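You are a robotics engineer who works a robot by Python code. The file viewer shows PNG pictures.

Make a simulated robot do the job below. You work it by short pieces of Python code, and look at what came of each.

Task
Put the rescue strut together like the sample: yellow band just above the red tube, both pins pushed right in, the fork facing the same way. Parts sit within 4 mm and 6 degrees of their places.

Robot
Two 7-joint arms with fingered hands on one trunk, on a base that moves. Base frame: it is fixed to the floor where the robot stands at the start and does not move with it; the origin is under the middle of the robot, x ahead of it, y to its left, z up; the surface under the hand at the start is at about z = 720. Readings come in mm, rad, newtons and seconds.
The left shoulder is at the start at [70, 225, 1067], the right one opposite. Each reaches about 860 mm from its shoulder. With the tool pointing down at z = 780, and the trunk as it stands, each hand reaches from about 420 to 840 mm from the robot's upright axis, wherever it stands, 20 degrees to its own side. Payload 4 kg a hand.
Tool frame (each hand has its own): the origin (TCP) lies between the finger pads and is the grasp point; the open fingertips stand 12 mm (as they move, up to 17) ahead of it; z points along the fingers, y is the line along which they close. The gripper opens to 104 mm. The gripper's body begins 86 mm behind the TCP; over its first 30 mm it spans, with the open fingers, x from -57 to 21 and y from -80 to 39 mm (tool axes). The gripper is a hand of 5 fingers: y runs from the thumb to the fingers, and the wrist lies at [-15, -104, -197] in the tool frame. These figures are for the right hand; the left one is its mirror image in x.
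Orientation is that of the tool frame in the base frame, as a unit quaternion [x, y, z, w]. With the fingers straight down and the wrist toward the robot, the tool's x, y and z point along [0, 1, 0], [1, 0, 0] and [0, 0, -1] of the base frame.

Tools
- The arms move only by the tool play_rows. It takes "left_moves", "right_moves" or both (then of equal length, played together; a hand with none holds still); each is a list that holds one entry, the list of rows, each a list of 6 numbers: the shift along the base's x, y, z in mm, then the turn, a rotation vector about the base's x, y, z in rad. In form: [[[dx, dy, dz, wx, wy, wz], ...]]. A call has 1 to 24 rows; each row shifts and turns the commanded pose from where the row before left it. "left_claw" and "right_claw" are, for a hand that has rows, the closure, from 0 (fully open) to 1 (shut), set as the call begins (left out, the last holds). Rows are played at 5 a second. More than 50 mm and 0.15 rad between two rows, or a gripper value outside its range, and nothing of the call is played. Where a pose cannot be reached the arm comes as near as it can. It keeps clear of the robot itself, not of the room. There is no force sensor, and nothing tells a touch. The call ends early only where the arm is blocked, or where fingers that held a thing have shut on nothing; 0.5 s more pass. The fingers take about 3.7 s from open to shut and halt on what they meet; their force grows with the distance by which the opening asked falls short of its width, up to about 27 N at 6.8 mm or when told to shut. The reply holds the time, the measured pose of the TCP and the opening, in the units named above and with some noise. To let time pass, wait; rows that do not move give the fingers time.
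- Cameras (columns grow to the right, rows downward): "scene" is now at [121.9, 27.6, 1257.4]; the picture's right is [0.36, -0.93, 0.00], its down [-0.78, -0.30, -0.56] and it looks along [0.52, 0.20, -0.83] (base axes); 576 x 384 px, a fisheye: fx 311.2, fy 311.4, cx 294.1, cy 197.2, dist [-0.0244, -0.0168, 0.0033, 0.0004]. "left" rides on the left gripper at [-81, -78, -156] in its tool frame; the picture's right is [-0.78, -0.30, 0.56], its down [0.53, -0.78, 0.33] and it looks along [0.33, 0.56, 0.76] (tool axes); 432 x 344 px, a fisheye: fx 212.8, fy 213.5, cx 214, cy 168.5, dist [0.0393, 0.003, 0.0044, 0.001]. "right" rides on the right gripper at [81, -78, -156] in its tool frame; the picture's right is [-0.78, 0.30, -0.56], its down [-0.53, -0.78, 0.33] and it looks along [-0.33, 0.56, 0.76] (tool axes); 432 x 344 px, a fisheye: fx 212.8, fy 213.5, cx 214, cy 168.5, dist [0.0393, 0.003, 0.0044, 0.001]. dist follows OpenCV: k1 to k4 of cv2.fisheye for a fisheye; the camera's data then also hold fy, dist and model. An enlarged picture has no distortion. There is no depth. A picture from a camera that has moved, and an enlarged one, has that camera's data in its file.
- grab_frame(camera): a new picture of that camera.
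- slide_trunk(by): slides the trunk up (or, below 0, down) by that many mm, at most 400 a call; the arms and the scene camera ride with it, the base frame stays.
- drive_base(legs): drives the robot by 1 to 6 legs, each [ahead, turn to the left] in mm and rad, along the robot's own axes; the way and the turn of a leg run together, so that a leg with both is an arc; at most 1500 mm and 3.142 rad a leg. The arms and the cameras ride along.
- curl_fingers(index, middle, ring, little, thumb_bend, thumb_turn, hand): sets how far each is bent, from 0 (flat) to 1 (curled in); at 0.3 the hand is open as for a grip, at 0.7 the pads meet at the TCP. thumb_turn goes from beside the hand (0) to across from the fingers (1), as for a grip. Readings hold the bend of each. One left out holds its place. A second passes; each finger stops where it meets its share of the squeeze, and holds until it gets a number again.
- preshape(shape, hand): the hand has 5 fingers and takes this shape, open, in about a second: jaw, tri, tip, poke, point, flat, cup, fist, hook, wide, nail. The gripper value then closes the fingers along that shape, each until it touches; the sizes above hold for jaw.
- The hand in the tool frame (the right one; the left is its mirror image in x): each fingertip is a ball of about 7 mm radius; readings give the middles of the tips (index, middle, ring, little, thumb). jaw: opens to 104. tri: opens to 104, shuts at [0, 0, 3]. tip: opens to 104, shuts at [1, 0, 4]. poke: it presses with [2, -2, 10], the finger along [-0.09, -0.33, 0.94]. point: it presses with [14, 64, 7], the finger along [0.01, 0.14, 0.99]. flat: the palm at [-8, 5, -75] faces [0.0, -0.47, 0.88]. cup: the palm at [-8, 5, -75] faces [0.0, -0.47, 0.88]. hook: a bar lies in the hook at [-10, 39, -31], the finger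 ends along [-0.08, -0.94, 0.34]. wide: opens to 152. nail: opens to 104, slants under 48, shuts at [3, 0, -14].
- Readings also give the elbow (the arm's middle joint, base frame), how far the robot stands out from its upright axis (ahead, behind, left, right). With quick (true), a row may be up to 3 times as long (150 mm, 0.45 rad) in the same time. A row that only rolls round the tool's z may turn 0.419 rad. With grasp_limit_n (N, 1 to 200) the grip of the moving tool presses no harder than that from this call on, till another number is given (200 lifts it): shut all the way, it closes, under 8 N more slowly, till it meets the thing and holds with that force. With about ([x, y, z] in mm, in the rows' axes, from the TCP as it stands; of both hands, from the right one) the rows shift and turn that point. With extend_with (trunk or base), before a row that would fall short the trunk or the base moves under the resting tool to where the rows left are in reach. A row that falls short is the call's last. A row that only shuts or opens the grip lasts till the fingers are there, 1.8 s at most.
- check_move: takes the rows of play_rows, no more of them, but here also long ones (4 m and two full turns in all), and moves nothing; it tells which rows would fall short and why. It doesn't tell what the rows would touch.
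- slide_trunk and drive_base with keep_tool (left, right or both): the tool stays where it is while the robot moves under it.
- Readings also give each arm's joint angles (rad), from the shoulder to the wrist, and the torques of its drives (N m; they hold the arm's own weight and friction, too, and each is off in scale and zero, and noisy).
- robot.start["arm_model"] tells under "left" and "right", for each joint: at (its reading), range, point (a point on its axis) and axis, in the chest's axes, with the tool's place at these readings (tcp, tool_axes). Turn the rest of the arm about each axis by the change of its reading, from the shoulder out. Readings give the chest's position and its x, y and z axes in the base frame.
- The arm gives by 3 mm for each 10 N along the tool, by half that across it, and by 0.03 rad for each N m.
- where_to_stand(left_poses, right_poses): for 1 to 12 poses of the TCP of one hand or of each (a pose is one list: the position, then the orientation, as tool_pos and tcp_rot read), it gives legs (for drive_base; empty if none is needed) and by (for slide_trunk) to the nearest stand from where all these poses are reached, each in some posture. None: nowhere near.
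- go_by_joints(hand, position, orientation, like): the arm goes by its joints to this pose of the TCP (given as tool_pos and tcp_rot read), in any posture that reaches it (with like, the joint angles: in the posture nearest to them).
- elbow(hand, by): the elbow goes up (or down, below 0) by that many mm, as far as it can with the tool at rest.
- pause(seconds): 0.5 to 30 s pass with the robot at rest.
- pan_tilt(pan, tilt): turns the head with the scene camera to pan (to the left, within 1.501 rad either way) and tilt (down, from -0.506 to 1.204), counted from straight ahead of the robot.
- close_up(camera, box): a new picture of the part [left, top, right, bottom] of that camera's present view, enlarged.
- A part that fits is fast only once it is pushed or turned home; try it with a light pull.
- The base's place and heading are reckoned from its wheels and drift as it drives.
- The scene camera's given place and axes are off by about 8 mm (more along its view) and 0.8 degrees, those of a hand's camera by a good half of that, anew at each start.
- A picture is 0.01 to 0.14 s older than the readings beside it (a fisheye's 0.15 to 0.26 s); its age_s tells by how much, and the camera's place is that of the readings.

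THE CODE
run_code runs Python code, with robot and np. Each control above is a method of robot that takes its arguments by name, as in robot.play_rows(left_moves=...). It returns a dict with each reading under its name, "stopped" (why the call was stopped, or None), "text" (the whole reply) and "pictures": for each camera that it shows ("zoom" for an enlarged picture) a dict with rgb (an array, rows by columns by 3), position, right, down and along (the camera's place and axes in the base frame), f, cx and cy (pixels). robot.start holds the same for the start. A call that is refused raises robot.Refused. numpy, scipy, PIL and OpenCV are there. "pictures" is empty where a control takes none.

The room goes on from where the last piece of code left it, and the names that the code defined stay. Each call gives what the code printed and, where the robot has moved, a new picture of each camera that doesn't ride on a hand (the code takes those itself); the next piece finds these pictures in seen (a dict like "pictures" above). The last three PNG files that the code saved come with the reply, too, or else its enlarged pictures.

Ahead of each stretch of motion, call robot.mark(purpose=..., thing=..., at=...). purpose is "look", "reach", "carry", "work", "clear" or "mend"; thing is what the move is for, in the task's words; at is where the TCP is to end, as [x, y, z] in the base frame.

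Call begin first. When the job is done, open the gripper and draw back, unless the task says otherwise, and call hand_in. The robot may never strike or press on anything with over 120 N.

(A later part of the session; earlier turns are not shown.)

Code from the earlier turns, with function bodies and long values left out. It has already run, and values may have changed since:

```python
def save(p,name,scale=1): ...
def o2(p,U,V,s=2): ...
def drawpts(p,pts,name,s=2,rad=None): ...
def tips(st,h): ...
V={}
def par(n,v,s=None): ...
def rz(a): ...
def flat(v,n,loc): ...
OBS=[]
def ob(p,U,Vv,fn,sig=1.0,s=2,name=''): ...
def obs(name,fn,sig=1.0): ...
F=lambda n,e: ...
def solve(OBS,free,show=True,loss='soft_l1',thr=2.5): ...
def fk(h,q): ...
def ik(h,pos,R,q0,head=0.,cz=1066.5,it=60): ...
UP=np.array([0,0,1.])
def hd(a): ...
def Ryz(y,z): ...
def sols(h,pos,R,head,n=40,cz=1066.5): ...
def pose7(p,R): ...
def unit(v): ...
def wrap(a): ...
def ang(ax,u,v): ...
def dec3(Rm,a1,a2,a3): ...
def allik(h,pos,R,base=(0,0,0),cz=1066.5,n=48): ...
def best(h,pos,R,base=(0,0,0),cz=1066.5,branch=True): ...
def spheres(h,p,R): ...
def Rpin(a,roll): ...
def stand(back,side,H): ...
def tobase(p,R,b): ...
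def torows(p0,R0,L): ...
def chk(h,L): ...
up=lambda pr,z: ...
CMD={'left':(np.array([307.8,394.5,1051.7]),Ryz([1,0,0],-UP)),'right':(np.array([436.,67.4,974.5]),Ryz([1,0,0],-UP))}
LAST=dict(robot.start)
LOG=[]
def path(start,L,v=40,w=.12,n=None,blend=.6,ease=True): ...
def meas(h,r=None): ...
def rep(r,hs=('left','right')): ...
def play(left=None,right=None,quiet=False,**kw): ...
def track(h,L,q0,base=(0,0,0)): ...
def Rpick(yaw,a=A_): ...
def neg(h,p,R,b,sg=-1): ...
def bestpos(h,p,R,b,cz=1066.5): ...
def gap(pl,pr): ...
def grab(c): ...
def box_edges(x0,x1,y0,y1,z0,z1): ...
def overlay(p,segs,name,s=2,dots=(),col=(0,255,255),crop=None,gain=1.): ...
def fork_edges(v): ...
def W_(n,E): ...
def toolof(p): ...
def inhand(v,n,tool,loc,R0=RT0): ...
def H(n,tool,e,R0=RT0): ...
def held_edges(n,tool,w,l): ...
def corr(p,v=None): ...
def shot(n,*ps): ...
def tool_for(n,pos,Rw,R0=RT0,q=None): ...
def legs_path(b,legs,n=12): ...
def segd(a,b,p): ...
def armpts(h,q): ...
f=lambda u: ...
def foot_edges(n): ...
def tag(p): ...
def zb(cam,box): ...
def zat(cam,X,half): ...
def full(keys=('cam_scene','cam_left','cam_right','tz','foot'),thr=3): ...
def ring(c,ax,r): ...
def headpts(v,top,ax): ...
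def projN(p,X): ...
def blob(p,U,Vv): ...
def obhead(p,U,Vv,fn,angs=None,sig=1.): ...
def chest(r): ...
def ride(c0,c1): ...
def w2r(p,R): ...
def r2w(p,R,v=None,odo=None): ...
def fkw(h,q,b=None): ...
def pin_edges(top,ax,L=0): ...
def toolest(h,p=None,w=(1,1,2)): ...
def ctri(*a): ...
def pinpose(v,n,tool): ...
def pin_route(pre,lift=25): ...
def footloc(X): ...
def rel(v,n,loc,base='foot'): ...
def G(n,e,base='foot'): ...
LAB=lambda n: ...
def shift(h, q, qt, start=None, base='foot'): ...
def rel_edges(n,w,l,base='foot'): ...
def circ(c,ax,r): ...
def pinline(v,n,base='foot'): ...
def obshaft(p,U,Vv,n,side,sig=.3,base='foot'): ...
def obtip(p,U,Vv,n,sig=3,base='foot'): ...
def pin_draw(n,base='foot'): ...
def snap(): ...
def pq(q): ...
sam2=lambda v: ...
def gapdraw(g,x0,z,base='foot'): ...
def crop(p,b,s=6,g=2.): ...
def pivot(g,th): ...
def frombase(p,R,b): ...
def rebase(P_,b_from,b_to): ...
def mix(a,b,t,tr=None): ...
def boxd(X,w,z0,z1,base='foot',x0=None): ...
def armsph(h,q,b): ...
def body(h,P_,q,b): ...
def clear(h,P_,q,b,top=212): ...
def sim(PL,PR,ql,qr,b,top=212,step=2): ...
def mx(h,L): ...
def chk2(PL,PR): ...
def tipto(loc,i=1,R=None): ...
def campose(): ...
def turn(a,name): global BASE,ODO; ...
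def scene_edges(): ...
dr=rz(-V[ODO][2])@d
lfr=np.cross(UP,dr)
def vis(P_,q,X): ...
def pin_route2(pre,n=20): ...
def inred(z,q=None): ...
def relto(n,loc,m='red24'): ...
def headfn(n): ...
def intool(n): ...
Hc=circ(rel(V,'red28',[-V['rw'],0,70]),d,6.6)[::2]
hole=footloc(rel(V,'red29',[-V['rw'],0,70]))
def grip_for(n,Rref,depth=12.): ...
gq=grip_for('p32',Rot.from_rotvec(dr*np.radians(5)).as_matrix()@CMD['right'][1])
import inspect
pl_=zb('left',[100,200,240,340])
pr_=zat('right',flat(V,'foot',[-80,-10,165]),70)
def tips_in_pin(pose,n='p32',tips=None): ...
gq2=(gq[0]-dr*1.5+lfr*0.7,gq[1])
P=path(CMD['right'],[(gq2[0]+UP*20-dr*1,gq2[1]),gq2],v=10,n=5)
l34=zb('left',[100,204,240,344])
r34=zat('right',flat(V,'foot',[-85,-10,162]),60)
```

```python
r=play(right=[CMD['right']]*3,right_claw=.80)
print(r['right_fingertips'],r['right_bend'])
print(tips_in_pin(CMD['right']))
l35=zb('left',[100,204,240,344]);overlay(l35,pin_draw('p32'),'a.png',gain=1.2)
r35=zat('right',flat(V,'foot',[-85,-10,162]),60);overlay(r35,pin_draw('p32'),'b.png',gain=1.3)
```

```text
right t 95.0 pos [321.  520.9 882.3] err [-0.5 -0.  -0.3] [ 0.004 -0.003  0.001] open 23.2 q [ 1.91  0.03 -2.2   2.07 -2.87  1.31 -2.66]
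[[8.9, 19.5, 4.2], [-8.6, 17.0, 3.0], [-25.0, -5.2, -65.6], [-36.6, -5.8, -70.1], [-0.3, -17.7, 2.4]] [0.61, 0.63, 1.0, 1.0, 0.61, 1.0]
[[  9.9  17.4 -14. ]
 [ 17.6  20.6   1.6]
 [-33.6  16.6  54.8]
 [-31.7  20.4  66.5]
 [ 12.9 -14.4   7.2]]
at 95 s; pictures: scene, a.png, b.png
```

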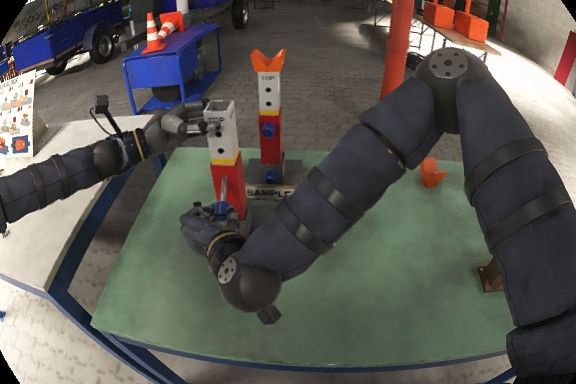

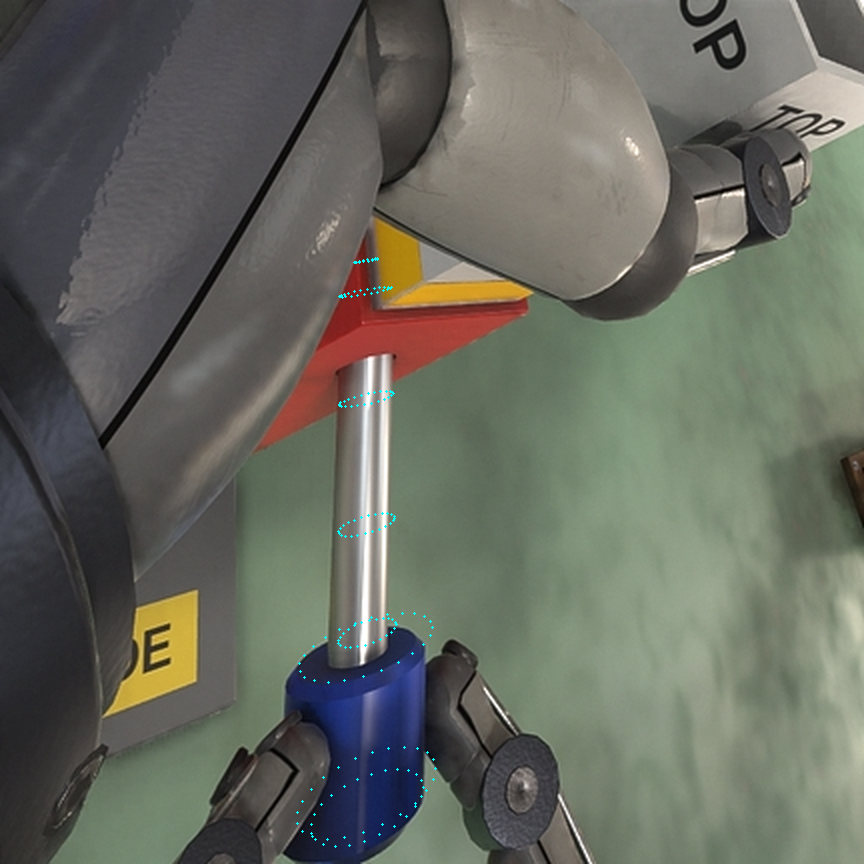

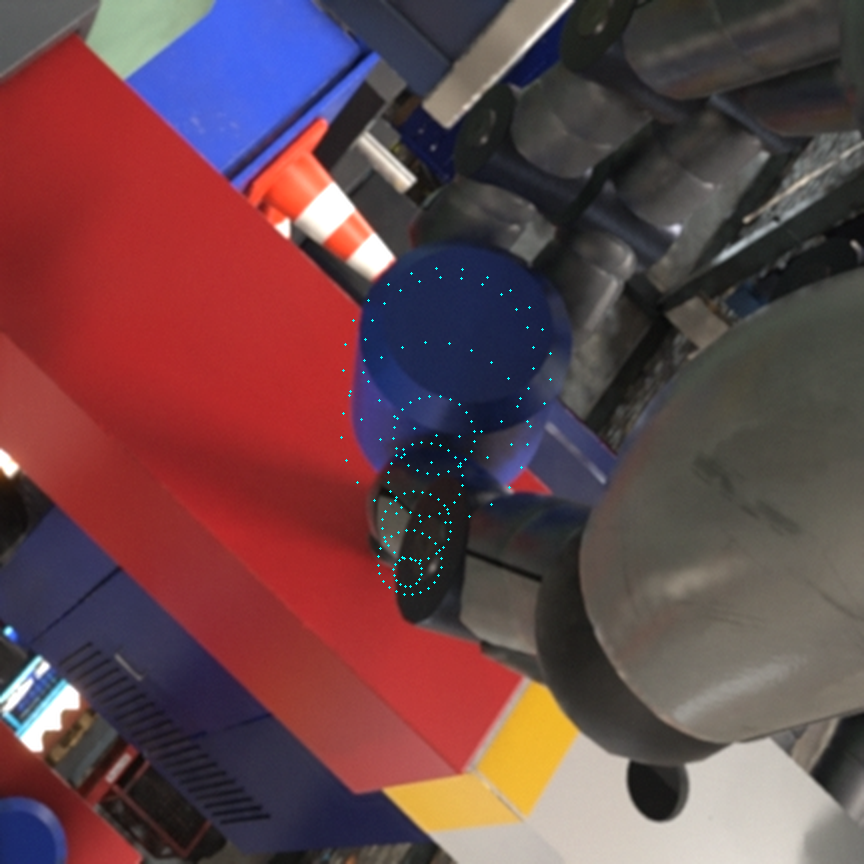

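```python
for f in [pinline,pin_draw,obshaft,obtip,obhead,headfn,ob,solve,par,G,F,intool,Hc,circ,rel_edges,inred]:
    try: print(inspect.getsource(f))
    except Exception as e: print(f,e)
print(V['red29'],V['grey29'])
overlay(l35,rel_edges('red29',V['rw'],V['rl']) if 'rl' in V else [],'a.png',gain=1.2)
print([k for k in V if not k.startswith('shot')][:200])
```

```text
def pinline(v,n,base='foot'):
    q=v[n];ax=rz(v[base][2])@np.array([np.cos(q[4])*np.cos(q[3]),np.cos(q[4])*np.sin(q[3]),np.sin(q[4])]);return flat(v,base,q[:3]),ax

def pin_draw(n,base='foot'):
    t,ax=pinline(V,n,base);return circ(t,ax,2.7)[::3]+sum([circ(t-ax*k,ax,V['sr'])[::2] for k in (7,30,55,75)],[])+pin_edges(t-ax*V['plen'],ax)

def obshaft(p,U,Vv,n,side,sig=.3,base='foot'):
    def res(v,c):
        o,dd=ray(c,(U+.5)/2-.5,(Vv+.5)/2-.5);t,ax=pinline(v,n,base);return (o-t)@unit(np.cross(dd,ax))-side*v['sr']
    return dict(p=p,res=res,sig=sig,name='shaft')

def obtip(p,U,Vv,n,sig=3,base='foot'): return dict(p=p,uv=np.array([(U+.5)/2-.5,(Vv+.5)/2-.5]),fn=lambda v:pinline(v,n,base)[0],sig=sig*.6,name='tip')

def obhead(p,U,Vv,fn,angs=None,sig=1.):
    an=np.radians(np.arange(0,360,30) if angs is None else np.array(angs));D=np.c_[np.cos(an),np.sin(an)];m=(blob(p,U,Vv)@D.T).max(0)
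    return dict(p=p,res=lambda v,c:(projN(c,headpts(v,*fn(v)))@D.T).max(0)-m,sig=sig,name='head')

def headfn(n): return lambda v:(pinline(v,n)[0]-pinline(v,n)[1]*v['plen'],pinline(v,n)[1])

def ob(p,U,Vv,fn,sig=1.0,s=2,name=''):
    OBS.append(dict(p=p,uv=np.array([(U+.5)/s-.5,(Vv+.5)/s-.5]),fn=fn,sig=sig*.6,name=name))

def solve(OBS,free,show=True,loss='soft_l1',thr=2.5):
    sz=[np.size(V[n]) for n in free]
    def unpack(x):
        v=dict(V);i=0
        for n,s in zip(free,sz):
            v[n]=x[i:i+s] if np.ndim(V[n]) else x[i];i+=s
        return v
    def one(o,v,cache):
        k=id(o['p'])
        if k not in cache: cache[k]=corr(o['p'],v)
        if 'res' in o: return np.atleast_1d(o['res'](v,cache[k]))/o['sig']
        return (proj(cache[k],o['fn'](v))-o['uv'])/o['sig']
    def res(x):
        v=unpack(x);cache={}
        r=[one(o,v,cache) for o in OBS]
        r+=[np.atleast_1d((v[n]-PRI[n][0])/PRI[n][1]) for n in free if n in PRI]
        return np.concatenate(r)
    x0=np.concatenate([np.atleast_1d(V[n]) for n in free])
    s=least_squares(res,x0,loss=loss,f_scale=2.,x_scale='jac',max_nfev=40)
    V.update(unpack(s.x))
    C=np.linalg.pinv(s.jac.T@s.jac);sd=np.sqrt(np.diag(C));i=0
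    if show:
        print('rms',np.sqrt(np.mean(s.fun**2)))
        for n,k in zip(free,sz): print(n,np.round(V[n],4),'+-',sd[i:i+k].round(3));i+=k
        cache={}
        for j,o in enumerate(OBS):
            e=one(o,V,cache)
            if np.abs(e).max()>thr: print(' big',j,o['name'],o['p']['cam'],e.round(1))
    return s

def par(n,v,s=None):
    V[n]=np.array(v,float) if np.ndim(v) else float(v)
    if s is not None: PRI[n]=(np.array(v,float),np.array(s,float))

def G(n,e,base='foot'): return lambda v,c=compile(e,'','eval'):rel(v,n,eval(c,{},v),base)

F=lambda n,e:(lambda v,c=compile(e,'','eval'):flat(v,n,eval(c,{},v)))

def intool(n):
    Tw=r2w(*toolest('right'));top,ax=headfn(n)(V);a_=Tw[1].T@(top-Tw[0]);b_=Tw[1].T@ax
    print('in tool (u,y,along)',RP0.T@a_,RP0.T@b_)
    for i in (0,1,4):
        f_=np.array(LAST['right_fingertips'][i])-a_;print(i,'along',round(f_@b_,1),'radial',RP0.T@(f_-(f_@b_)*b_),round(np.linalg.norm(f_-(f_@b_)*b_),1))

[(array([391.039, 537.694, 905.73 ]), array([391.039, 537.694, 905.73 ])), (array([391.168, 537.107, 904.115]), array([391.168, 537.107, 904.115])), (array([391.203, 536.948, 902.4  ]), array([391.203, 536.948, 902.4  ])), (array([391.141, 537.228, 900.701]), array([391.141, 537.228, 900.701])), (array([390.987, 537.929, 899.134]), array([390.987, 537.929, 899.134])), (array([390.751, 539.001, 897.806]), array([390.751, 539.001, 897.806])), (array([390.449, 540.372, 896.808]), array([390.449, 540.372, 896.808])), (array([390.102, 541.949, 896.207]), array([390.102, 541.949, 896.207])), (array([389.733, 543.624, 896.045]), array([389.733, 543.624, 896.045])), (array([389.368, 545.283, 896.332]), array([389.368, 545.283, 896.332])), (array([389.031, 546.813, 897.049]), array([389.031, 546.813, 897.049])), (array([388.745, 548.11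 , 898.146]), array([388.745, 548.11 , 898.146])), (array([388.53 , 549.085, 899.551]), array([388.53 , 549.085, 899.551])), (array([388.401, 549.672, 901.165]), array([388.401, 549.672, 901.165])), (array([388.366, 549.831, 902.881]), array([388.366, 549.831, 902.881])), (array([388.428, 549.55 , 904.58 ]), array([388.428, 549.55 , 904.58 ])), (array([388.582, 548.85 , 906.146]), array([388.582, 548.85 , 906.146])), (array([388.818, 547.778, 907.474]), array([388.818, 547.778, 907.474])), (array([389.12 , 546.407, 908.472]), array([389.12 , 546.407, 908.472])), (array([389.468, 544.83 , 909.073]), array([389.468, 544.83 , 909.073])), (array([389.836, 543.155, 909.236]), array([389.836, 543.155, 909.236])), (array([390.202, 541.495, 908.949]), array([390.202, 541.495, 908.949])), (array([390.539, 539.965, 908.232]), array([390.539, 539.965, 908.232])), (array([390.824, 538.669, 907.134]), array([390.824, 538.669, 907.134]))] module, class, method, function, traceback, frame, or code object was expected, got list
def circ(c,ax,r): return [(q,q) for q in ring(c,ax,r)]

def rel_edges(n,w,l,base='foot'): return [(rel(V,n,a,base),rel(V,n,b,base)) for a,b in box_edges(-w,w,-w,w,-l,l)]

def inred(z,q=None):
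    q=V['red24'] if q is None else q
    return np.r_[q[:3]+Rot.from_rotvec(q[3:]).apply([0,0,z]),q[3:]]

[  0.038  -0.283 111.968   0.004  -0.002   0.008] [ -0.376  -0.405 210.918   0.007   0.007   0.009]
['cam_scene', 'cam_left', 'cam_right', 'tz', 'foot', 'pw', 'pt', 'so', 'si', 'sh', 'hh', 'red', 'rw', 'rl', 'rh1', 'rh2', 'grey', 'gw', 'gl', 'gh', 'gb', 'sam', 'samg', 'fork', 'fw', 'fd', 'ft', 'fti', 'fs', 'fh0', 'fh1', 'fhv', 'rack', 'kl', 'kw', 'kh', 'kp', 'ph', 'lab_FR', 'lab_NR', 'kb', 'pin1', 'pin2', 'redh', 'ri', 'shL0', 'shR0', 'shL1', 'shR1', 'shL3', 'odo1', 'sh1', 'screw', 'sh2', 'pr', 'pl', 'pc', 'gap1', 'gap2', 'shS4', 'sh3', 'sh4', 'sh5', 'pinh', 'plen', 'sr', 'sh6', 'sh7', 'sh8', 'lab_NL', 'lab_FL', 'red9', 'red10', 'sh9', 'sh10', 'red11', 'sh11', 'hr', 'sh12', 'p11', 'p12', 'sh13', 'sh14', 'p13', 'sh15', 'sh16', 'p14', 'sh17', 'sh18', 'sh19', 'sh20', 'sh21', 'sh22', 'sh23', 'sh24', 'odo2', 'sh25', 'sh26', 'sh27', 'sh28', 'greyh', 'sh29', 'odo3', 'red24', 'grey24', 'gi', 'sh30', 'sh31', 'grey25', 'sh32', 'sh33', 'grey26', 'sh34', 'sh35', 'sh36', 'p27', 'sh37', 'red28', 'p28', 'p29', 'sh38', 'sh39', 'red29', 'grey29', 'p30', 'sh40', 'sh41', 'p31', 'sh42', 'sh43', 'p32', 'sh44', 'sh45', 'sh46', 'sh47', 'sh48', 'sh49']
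at 95 s; pictures: a.png
```

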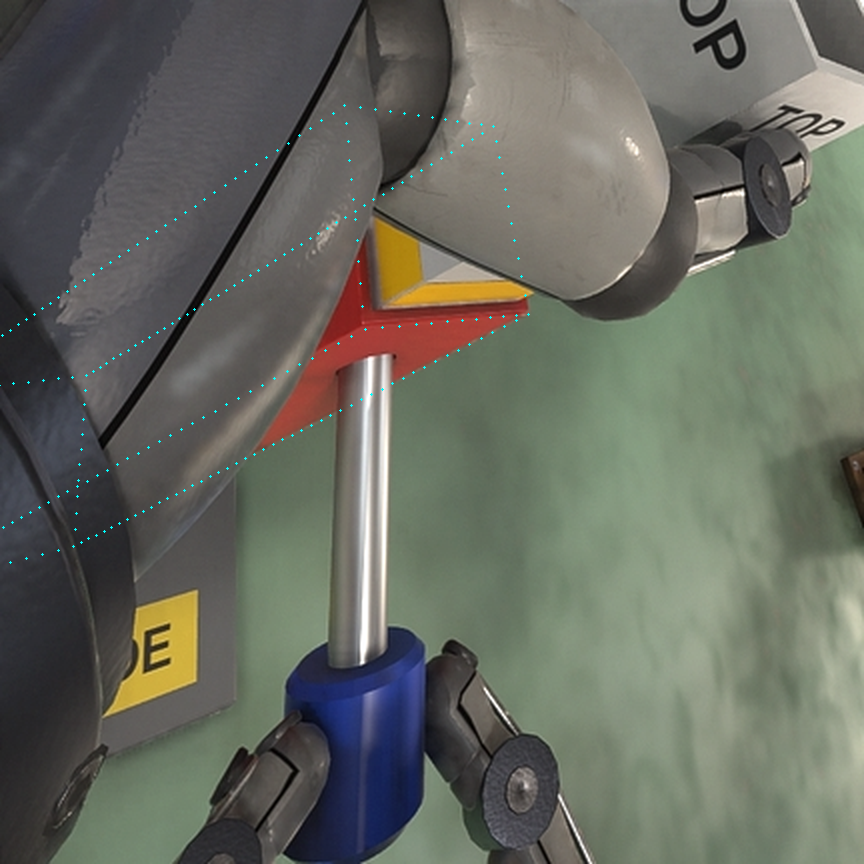

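```python
n0=len(OBS)
par('p35',V['p32'],[5,5,5,.1,.1])
ob(l35,363,326,G('red29','[-rw,rw,rl]'),2);ob(l35,528,313,G('red29','[-rw,-rw,rl]'),2)
ob(r35,468,771,G('red29','[-rw,-rw,rl]'),2);ob(r35,353,792,G('red29','[rw,-rw,rl]'),3)
O=OBS[n0:]
for U,W,sd in [(338,380,1),(393,370,-1),(329,650,1),(387,630,-1)]:
    a=obshaft(l35,U,W,'p35',1);b=obshaft(l35,U,W,'p35',-1);c=corr(l35)
    O.append(a if abs(a['res'](V,c))<abs(b['res'](V,c)) else b)
O.append(obhead(l35,370,750,headfn('p35'),angs=[210,240,270,300,330],sig=1.5))
O.append(obhead(r35,460,320,headfn('p35'),angs=[180,210,240,270,300,330,0],sig=1.5))
def holeres(n):
    def res(v,c):
        q=v[n];ax=np.array([np.cos(q[4])*np.cos(q[3]),np.cos(q[4])*np.sin(q[3]),np.sin(q[4])]);x=q[:3]+ax*(hole[0]+2-q[0])/ax[0];return x[1:]-hole[1:]
    return dict(p=l35,res=res,sig=1.,name='hole')
O.append(holeres('p35'))
solve(O,['p35',l35['shot'],r35['shot']])
overlay(l35,pin_draw('p35')+rel_edges('red29',V['rw'],V['rl']),'a.png',gain=1.2);overlay(r35,pin_draw('p35')+rel_edges('red29',V['rw'],V['rl']),'b.png',gain=1.3)
print(tips_in_pin(CMD['right'],'p35'))
```

```text
rms 2.3997861799070055
p35 [ -4.934   1.165 188.183   0.11    0.317] +- [0.632 0.741 0.81  0.01  0.01 ]
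sh48 [ 0.18   0.23  -0.176 -0.001  0.    -0.   ] +- [0.456 0.491 0.587 0.002 0.002 0.002]
sh49 [-0.643  0.478  0.238 -0.    -0.001  0.   ] +- [0.525 0.461 0.607 0.002 0.002 0.002]
 big 9 head right [  0.2  -1.7  -0.5  -0.3   1.3   0.  -15.1]
[[ 11.5  14.6 -13.4]
 [ 19.2  17.8   2.2]
 [-31.4  10.9  55.7]
 [-29.6  14.6  67.5]
 [ 16.  -17.3   7.4]]
at 95 s; pictures: a.png, b.png
```

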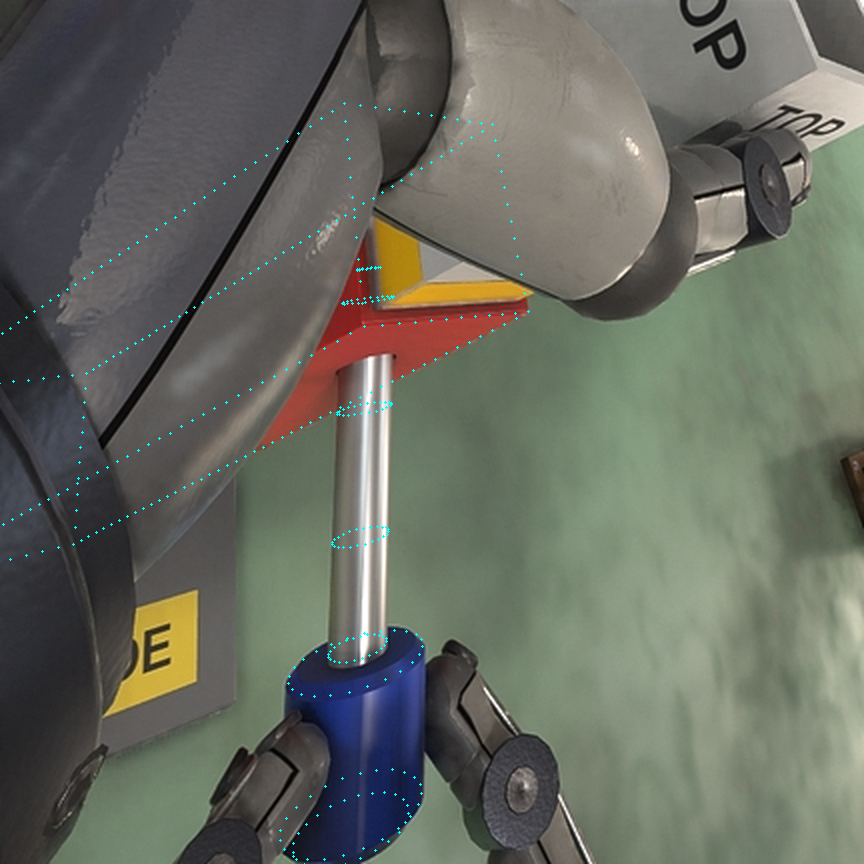

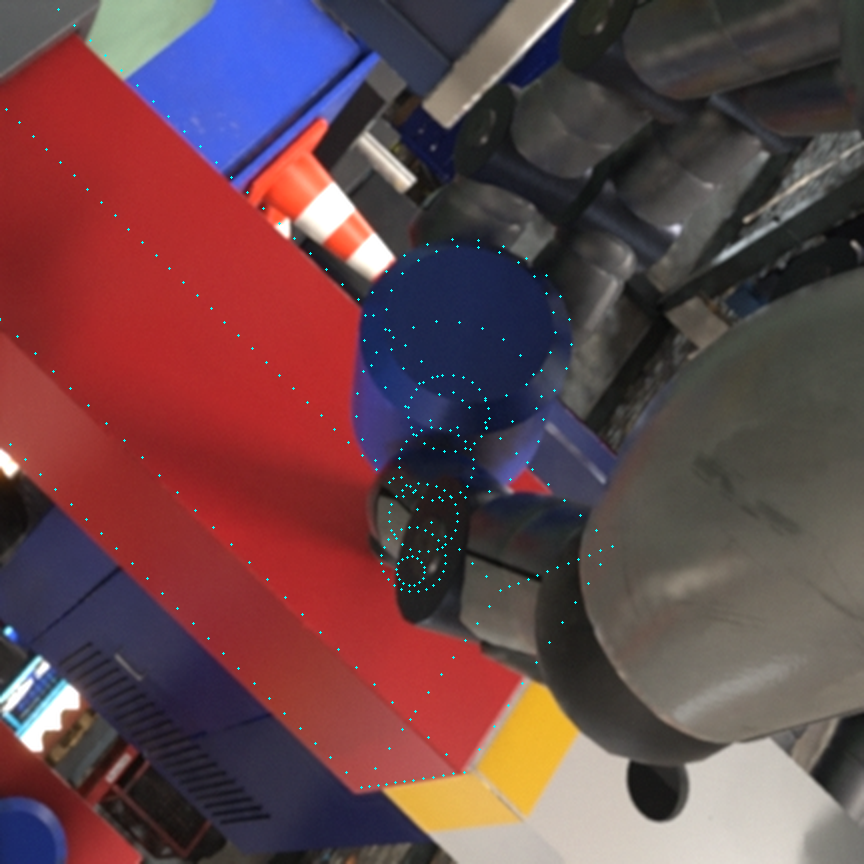

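```python
q0=V['p35'];W=[]
for s in np.linspace(0,1,7)[1:]:
    yw=q0[3]*(1-s)+.008*s;pt=q0[4]*(1-s);ax=np.array([np.cos(pt)*np.cos(yw),np.cos(pt)*np.sin(yw),np.sin(pt)])
    ax0=np.array([np.cos(q0[4])*np.cos(q0[3]),np.cos(q0[4])*np.sin(q0[3]),np.sin(q0[4])]);dep0=(q0[0]-hole[0]-3)/ax0[0];piv0=q0[:3]-ax0*dep0
    piv=piv0*(1-s)+np.array([hole[0]+3,hole[1],hole[2]])*s
    W.append(shift('right',pq(q0),pq(np.r_[piv+ax*(dep0+11*s**2),yw,pt])))
print(piv0,dep0,W[-1])
P=path(CMD['right'],W,n=8,blend=.2)
print(mx('right',P))
robot.mark(purpose='mend',thing='upper pin',at=[float(x) for x in W[-1][0]])
r=play(right=P)
print(r['right_fingertips'])
par('p36',[hole[0]+3+dep0+11,hole[1],hole[2],.008,0],[5,5,5,.1,.1])
l36=zb('left',[100,204,240,344]);overlay(l36,pin_draw('p36')+rel_edges('red29',V['rw'],V['rl']),'a.png',gain=1.2)
r36=zat('right',flat(V,'foot',[-75,0,182]),60);overlay(r36,pin_draw('p36')+rel_edges('red29',V['rw'],V['rl']),'b.png',gain=1.3)
s36=zat('scene',flat(V,'foot',[-50,0,190]),35);overlay(s36,pin_draw('p36')+rel_edges('red29',V['rw'],V['rl']),'c.png',gain=1.1)
```

```text
[-21.808  -0.703 182.609] 17.86840963384895 (array([327.346, 529.632, 905.025]), array([[-0.41 , -0.253,  0.876],
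       [-0.414,  0.908,  0.068],
       [-0.813, -0.335, -0.477]]))
(np.float64(4.3), np.float64(0.052))
right t 97.0 pos [327.8 531.  906. ] err [0.5 1.4 1. ] [-0.001  0.003  0.003] open 23.7 q [ 2.    0.1  -2.04  1.96 -2.39  1.05 -2.81]
[[8.9, 19.5, 4.2], [-8.6, 17.0, 3.0], [-25.1, -3.7, -64.6], [-36.6, -5.8, -70.1], [-0.3, -17.7, 2.4]]
at 97 s; pictures: scene, a.png, b.png, c.png
```

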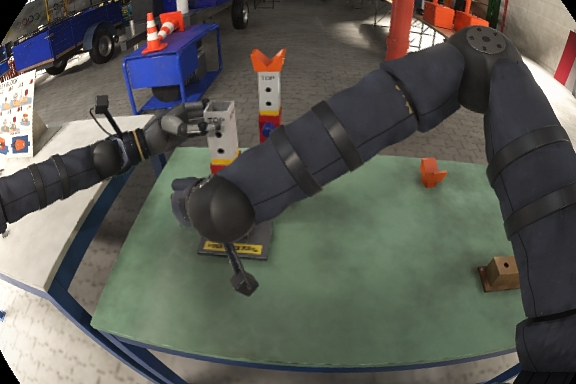

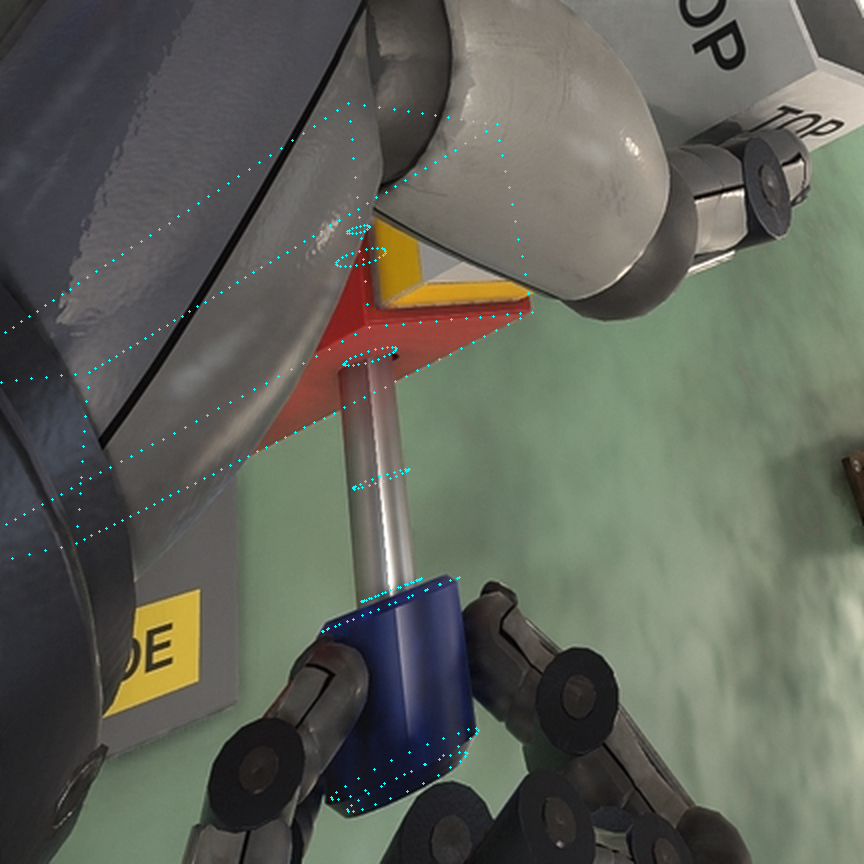

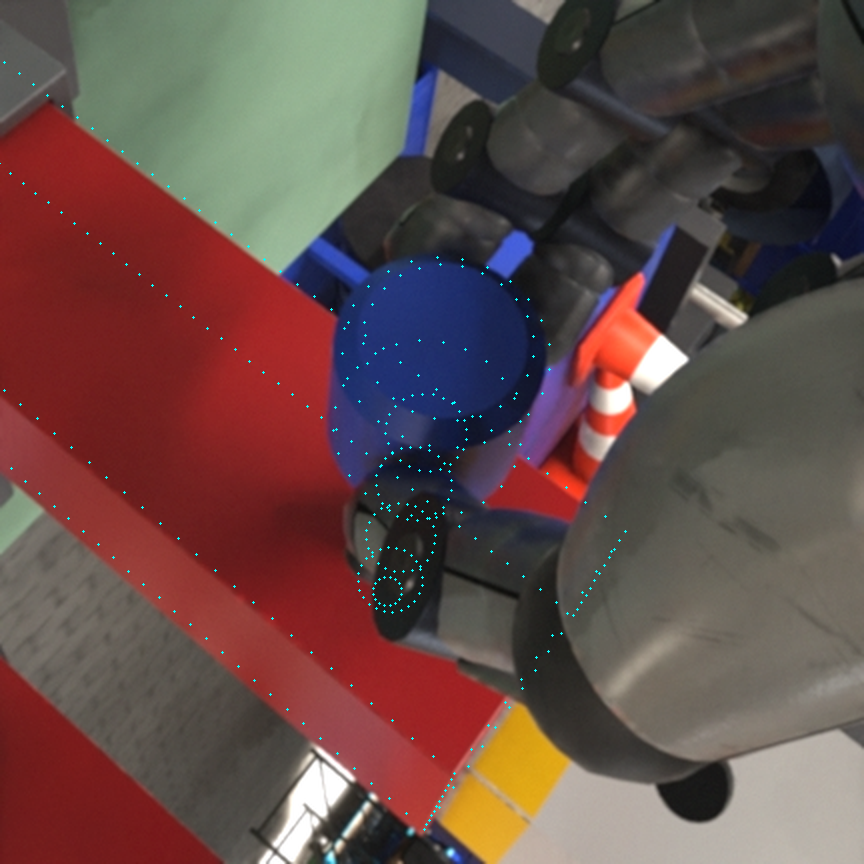

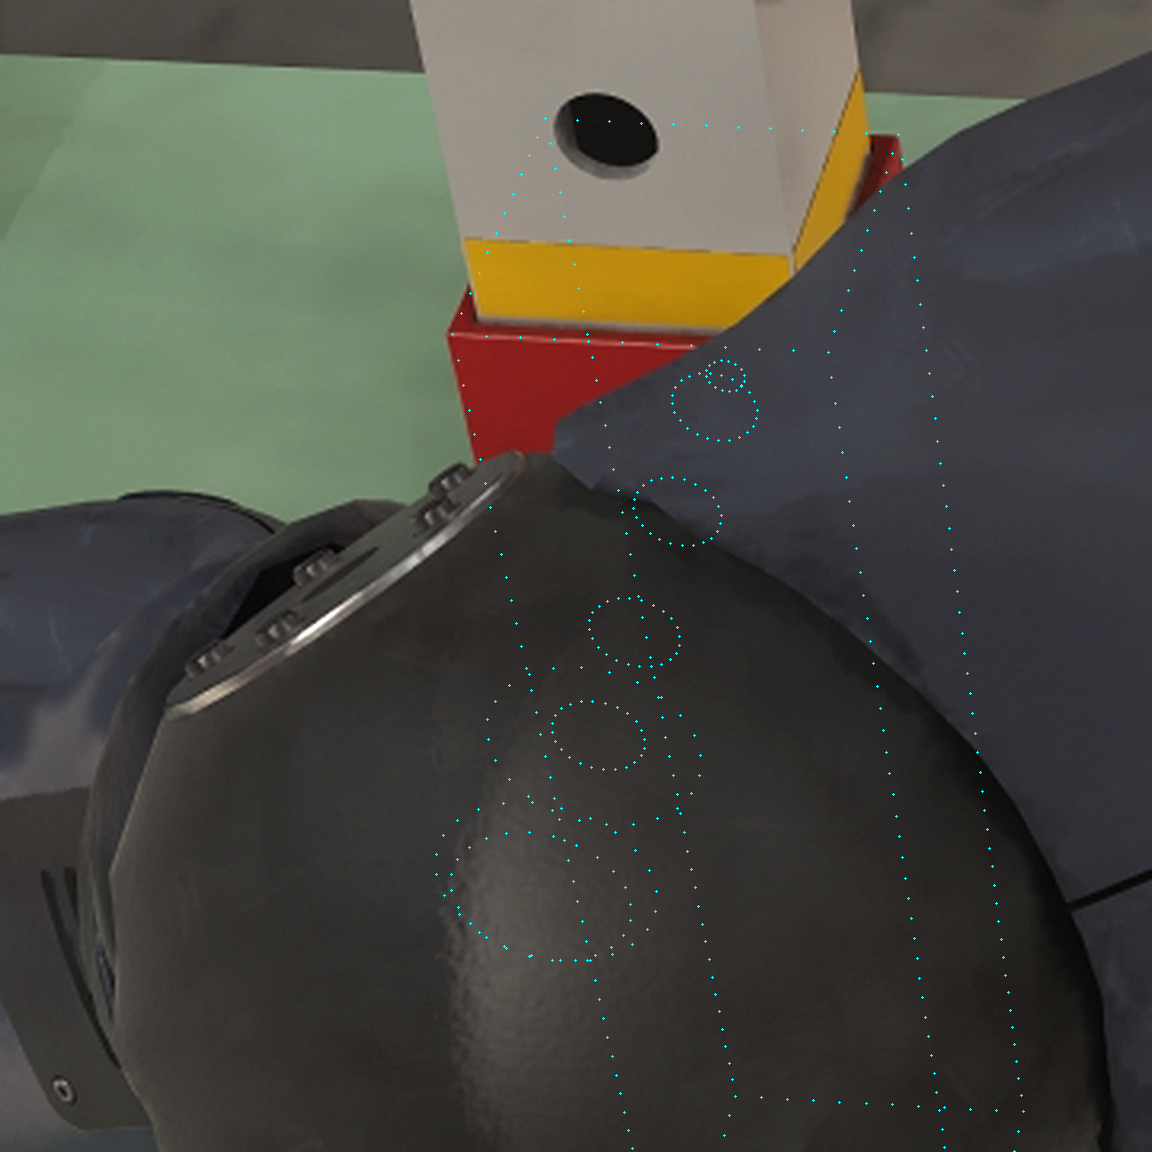

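```python
T=(CMD['right'][0]+dr*23-lfr*1.0-UP*.3,CMD['right'][1])
robot.mark(purpose='work',thing='upper pin',at=[float(x) for x in T[0]+dr*21])
r=play(right=path(CMD['right'],[T],n=6))
print(r['right_fingertips'])
par('p37',V['p36']+[23,0,0,0,0],[5,5,5,.1,.1])
l37=zb('left',[100,204,240,344]);overlay(l37,pin_draw('p37')+rel_edges('red29',V['rw'],V['rl']),'a.png',gain=1.2)
r37=zat('right',flat(V,'foot',[-55,0,182]),60);overlay(r37,pin_draw('p37')+rel_edges('red29',V['rw'],V['rl']),'b.png',gain=1.3)
```

```text
right t 98.6 pos [350.1 534.5 904.9] err [0.1 0.9 0.2] [-0.001  0.003  0.003] open 23.8 q [ 2.    0.12 -2.06  1.9  -2.39  0.99 -2.85]
[[8.9, 19.5, 4.2], [-8.6, 17.0, 3.0], [-25.1, -3.7, -64.6], [-36.6, -5.8, -70.1], [-0.3, -17.7, 2.4]]
at 99 s; pictures: scene, a.png, b.png
```

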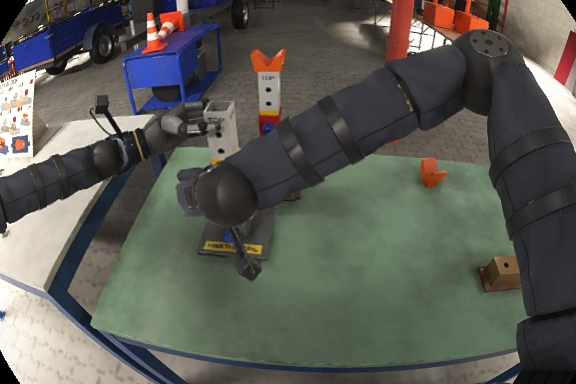

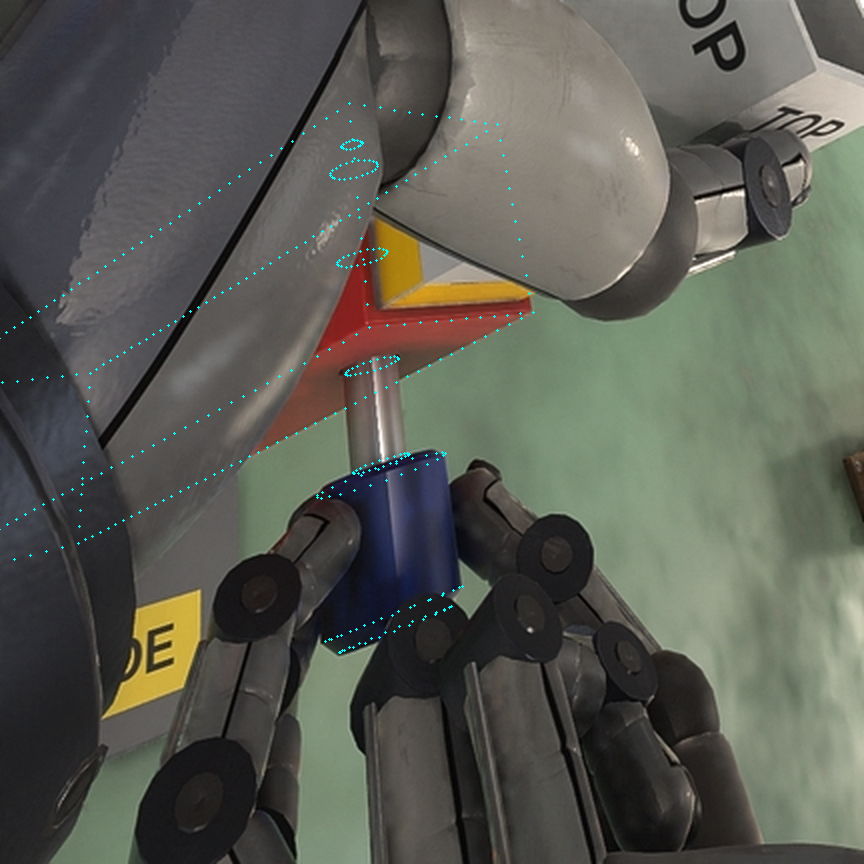

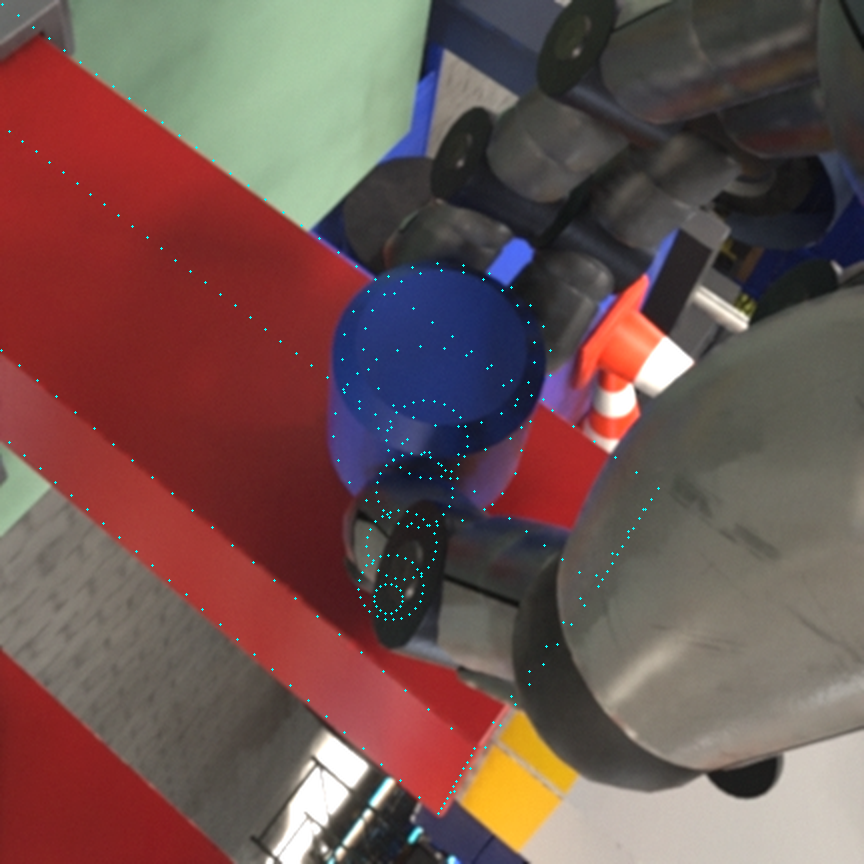

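```python
T=(CMD['right'][0]+dr*21.8-lfr*.3,CMD['right'][1])
r=play(right=path(CMD['right'],[T],n=5))
print(r['right_fingertips'])
par('p38',V['p37']+[20,0,0,0,0],[5,5,5,.1,.1])
l38=zb('left',[115,224,215,324]);overlay(l38,[],'a.png',gain=1.4)
r38=zat('right',flat(V,'foot',[-40,0,182]),60);overlay(r38,pin_draw('p38')+rel_edges('red29',V['rw'],V['rl']),'b.png',gain=1.3)
```

```text
right t 99.8 pos [370.2 539.1 904.7] err [-1.2  1.1 -0. ] [-0.001  0.003  0.007] open 23.8 q [ 1.99  0.14 -2.07  1.85 -2.38  0.94 -2.9 ]
[[8.9, 19.5, 4.2], [-8.6, 17.0, 3.0], [-25.1, -3.7, -64.6], [-36.6, -5.8, -70.1], [-0.3, -17.7, 2.4]]
at 100 s; pictures: scene, a.png, b.png
```

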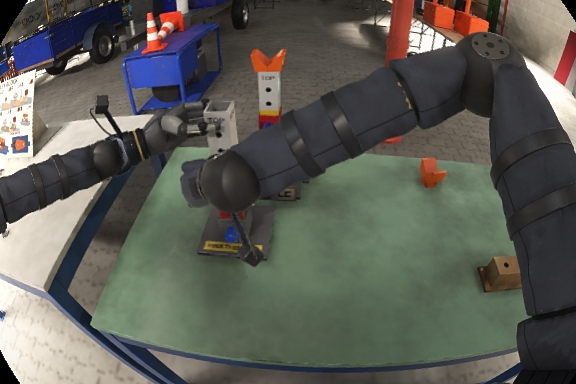

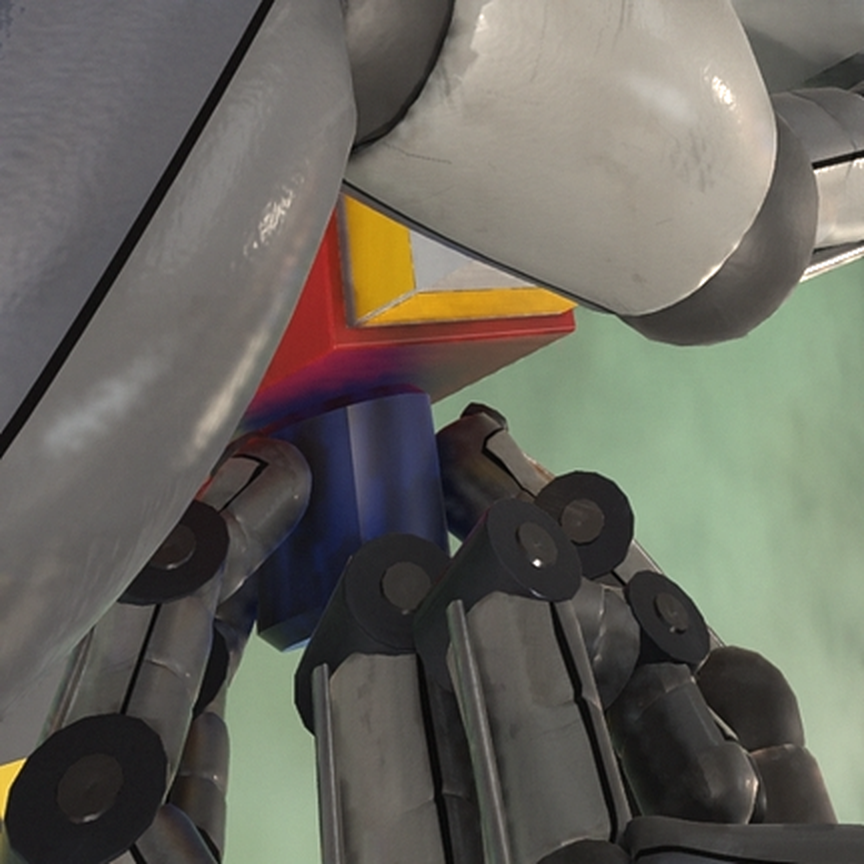

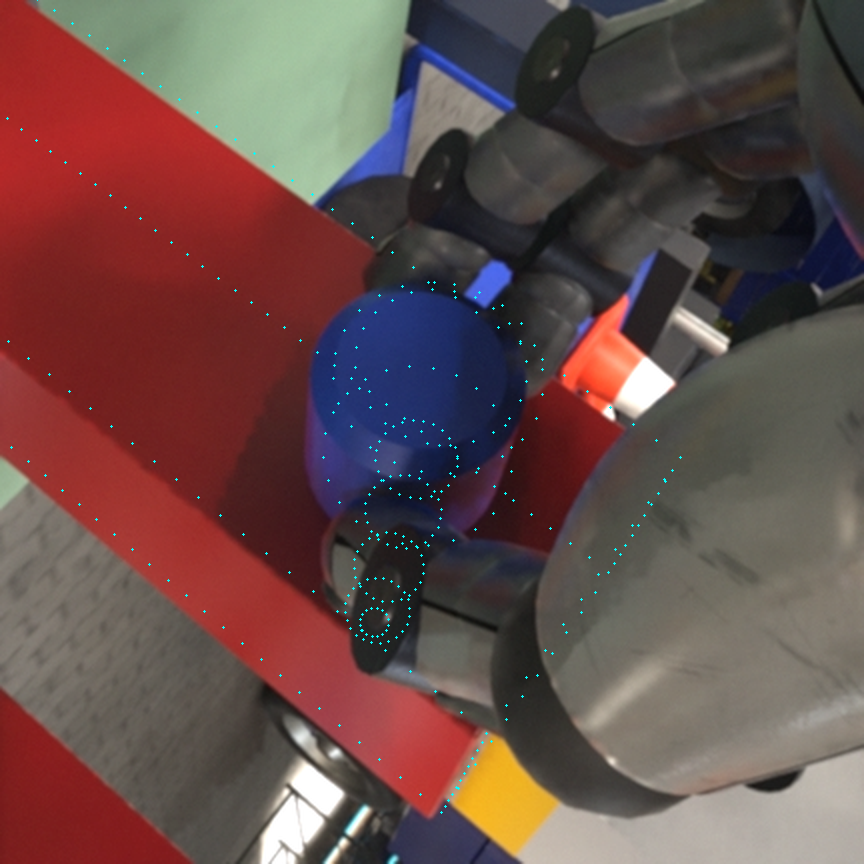

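```python
robot.mark(purpose='clear',thing='upper pin',at=[float(x) for x in CMD['right'][0]])
r=play(right=[CMD['right']]*2,left=[up(CMD['left'],-1.2),up(CMD['left'],-2.2)],right_claw=.58)
print(r['right_fingertips'])
l39=zb('left',[115,224,215,324]);overlay(l39,[],'a.png',gain=1.4)
r39=zat('right',flat(V,'foot',[-40,0,182]),60);overlay(r39,pin_draw('p38')+rel_edges('red29',V['rw'],V['rl']),'b.png',gain=1.3)
```

```text
left t 101.4 pos [ 410.5  553.5 1016.7] err [-1.8  2.2  2.3] [-0.003  0.005  0.003] open 33.8 q [ 1.68  0.76 -1.95  1.49  0.68  0.54  2.5 ]
right t 101.4 pos [371.5 538.5 905.8] err [0.1 0.5 1.1] [-0.     0.003  0.006] open 42.3 q [ 1.99  0.14 -2.07  1.85 -2.38  0.94 -2.9 ]
[[8.7, 29.5, 3.8], [-9.4, 28.7, 3.6], [-24.9, -5.8, -58.1], [-37.4, -8.4, -62.5], [0.4, -30.2, 2.6]]
at 101 s; pictures: scene, a.png, b.png
```

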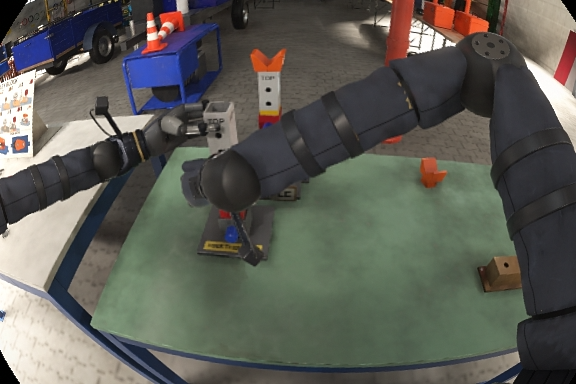

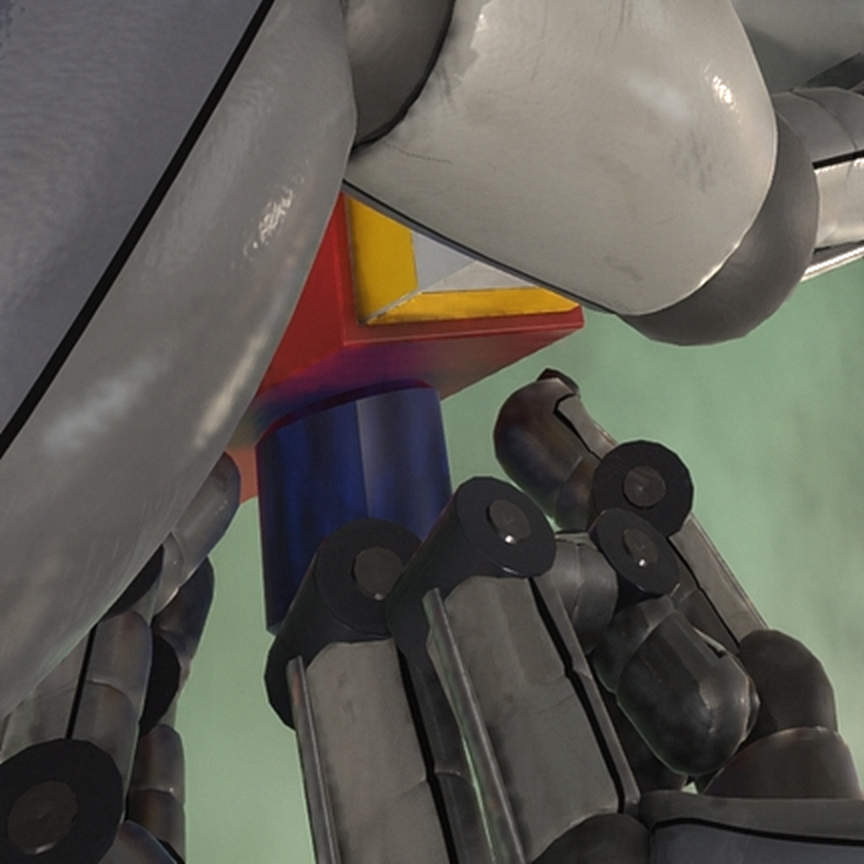

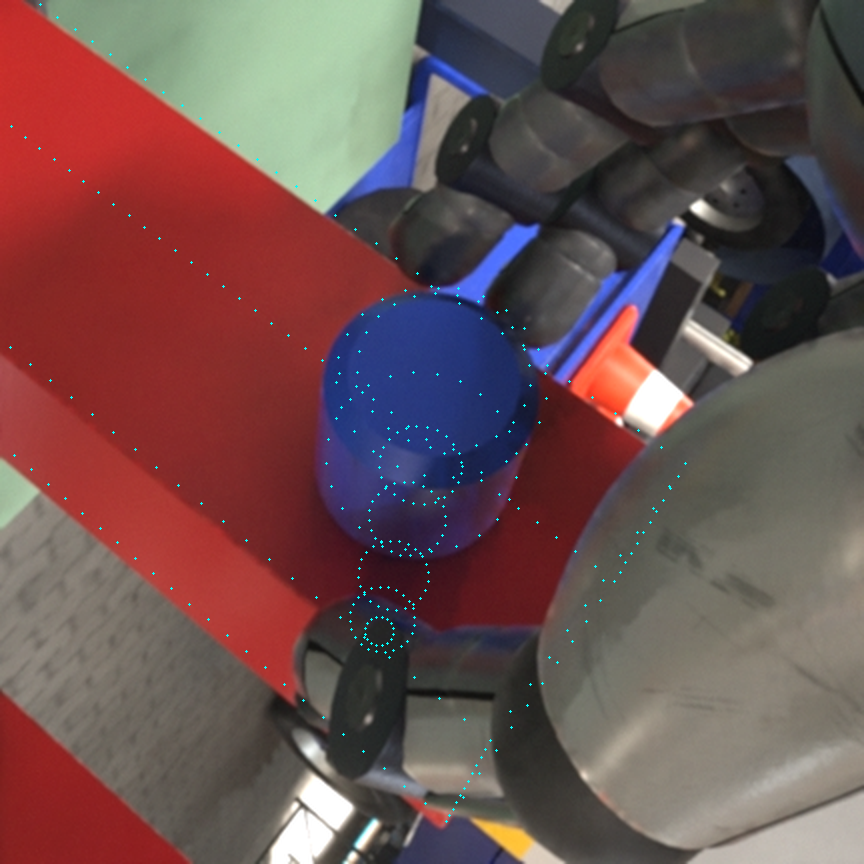

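```python
l40=zb('left',[128,248,184,304]);overlay(l40,[],'a.png',gain=1.8)
par('p40',[hole[0]+75,hole[1],hole[2]-.8,0.008,0]);overlay(l40,pin_draw('p40')+rel_edges('red29',V['rw'],V['rl']),'b.png',gain=1.8)
for r in LOG[-14:]: print(r['time'],r['left_tool_pos'],r['left_joint torques'])
```

```text
79.1 [410.7, 553.0, 1133.0] [24.61, -2.14, 5.58, -2.7, 1.01, 0.77, 0.04]
80.2 [411.0, 553.5, 1128.7] [24.42, -1.89, 5.69, -2.22, 0.94, 0.79, 0.04]
81.7 [410.8, 552.8, 1123.4] [24.16, -2.11, 5.71, -2.35, 0.97, 0.87, 0.05]
83.9 [411.5, 552.7, 1015.9] [24.56, -1.4, 5.84, -0.82, 0.91, 1.35, 0.05]
86.1 [411.7, 552.4, 1015.9] [24.77, -0.67, 5.79, -0.64, 0.86, 1.36, 0.04]
88.4 [411.1, 551.2, 1018.4] [24.66, -0.24, 5.95, -0.46, 0.88, 1.29, 0.01]
89.3 [411.0, 550.6, 1020.1] [23.05, -0.65, 5.11, -0.57, 0.59, 1.06, -0.02]
91.2 [411.0, 550.6, 1020.1] [22.82, -0.82, 4.98, -0.42, 0.53, 0.92, -0.04]
92.7 [410.9, 550.6, 1019.9] [22.79, -1.26, 5.36, -0.86, 0.64, 1.21, -0.06]
95.0 [410.6, 550.4, 1020.0] [23.32, -0.94, 5.29, -0.78, 0.66, 1.18, -0.03]
97.0 [410.6, 552.6, 1017.7] [25.49, -1.16, 6.04, -0.72, 0.95, 1.34, 0.03]
98.6 [410.7, 552.5, 1017.7] [25.46, -0.43, 6.2, -0.68, 1.03, 1.58, 0.06]
99.8 [410.6, 552.7, 1017.7] [25.02, -1.44, 6.36, -0.68, 1.05, 1.77, 0.05]
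101.4 [410.5, 553.5, 1016.7] [23.68, -0.92, 5.39, -0.47, 0.72, 1.22, 0.0]
at 101 s; pictures: a.png, b.png
```

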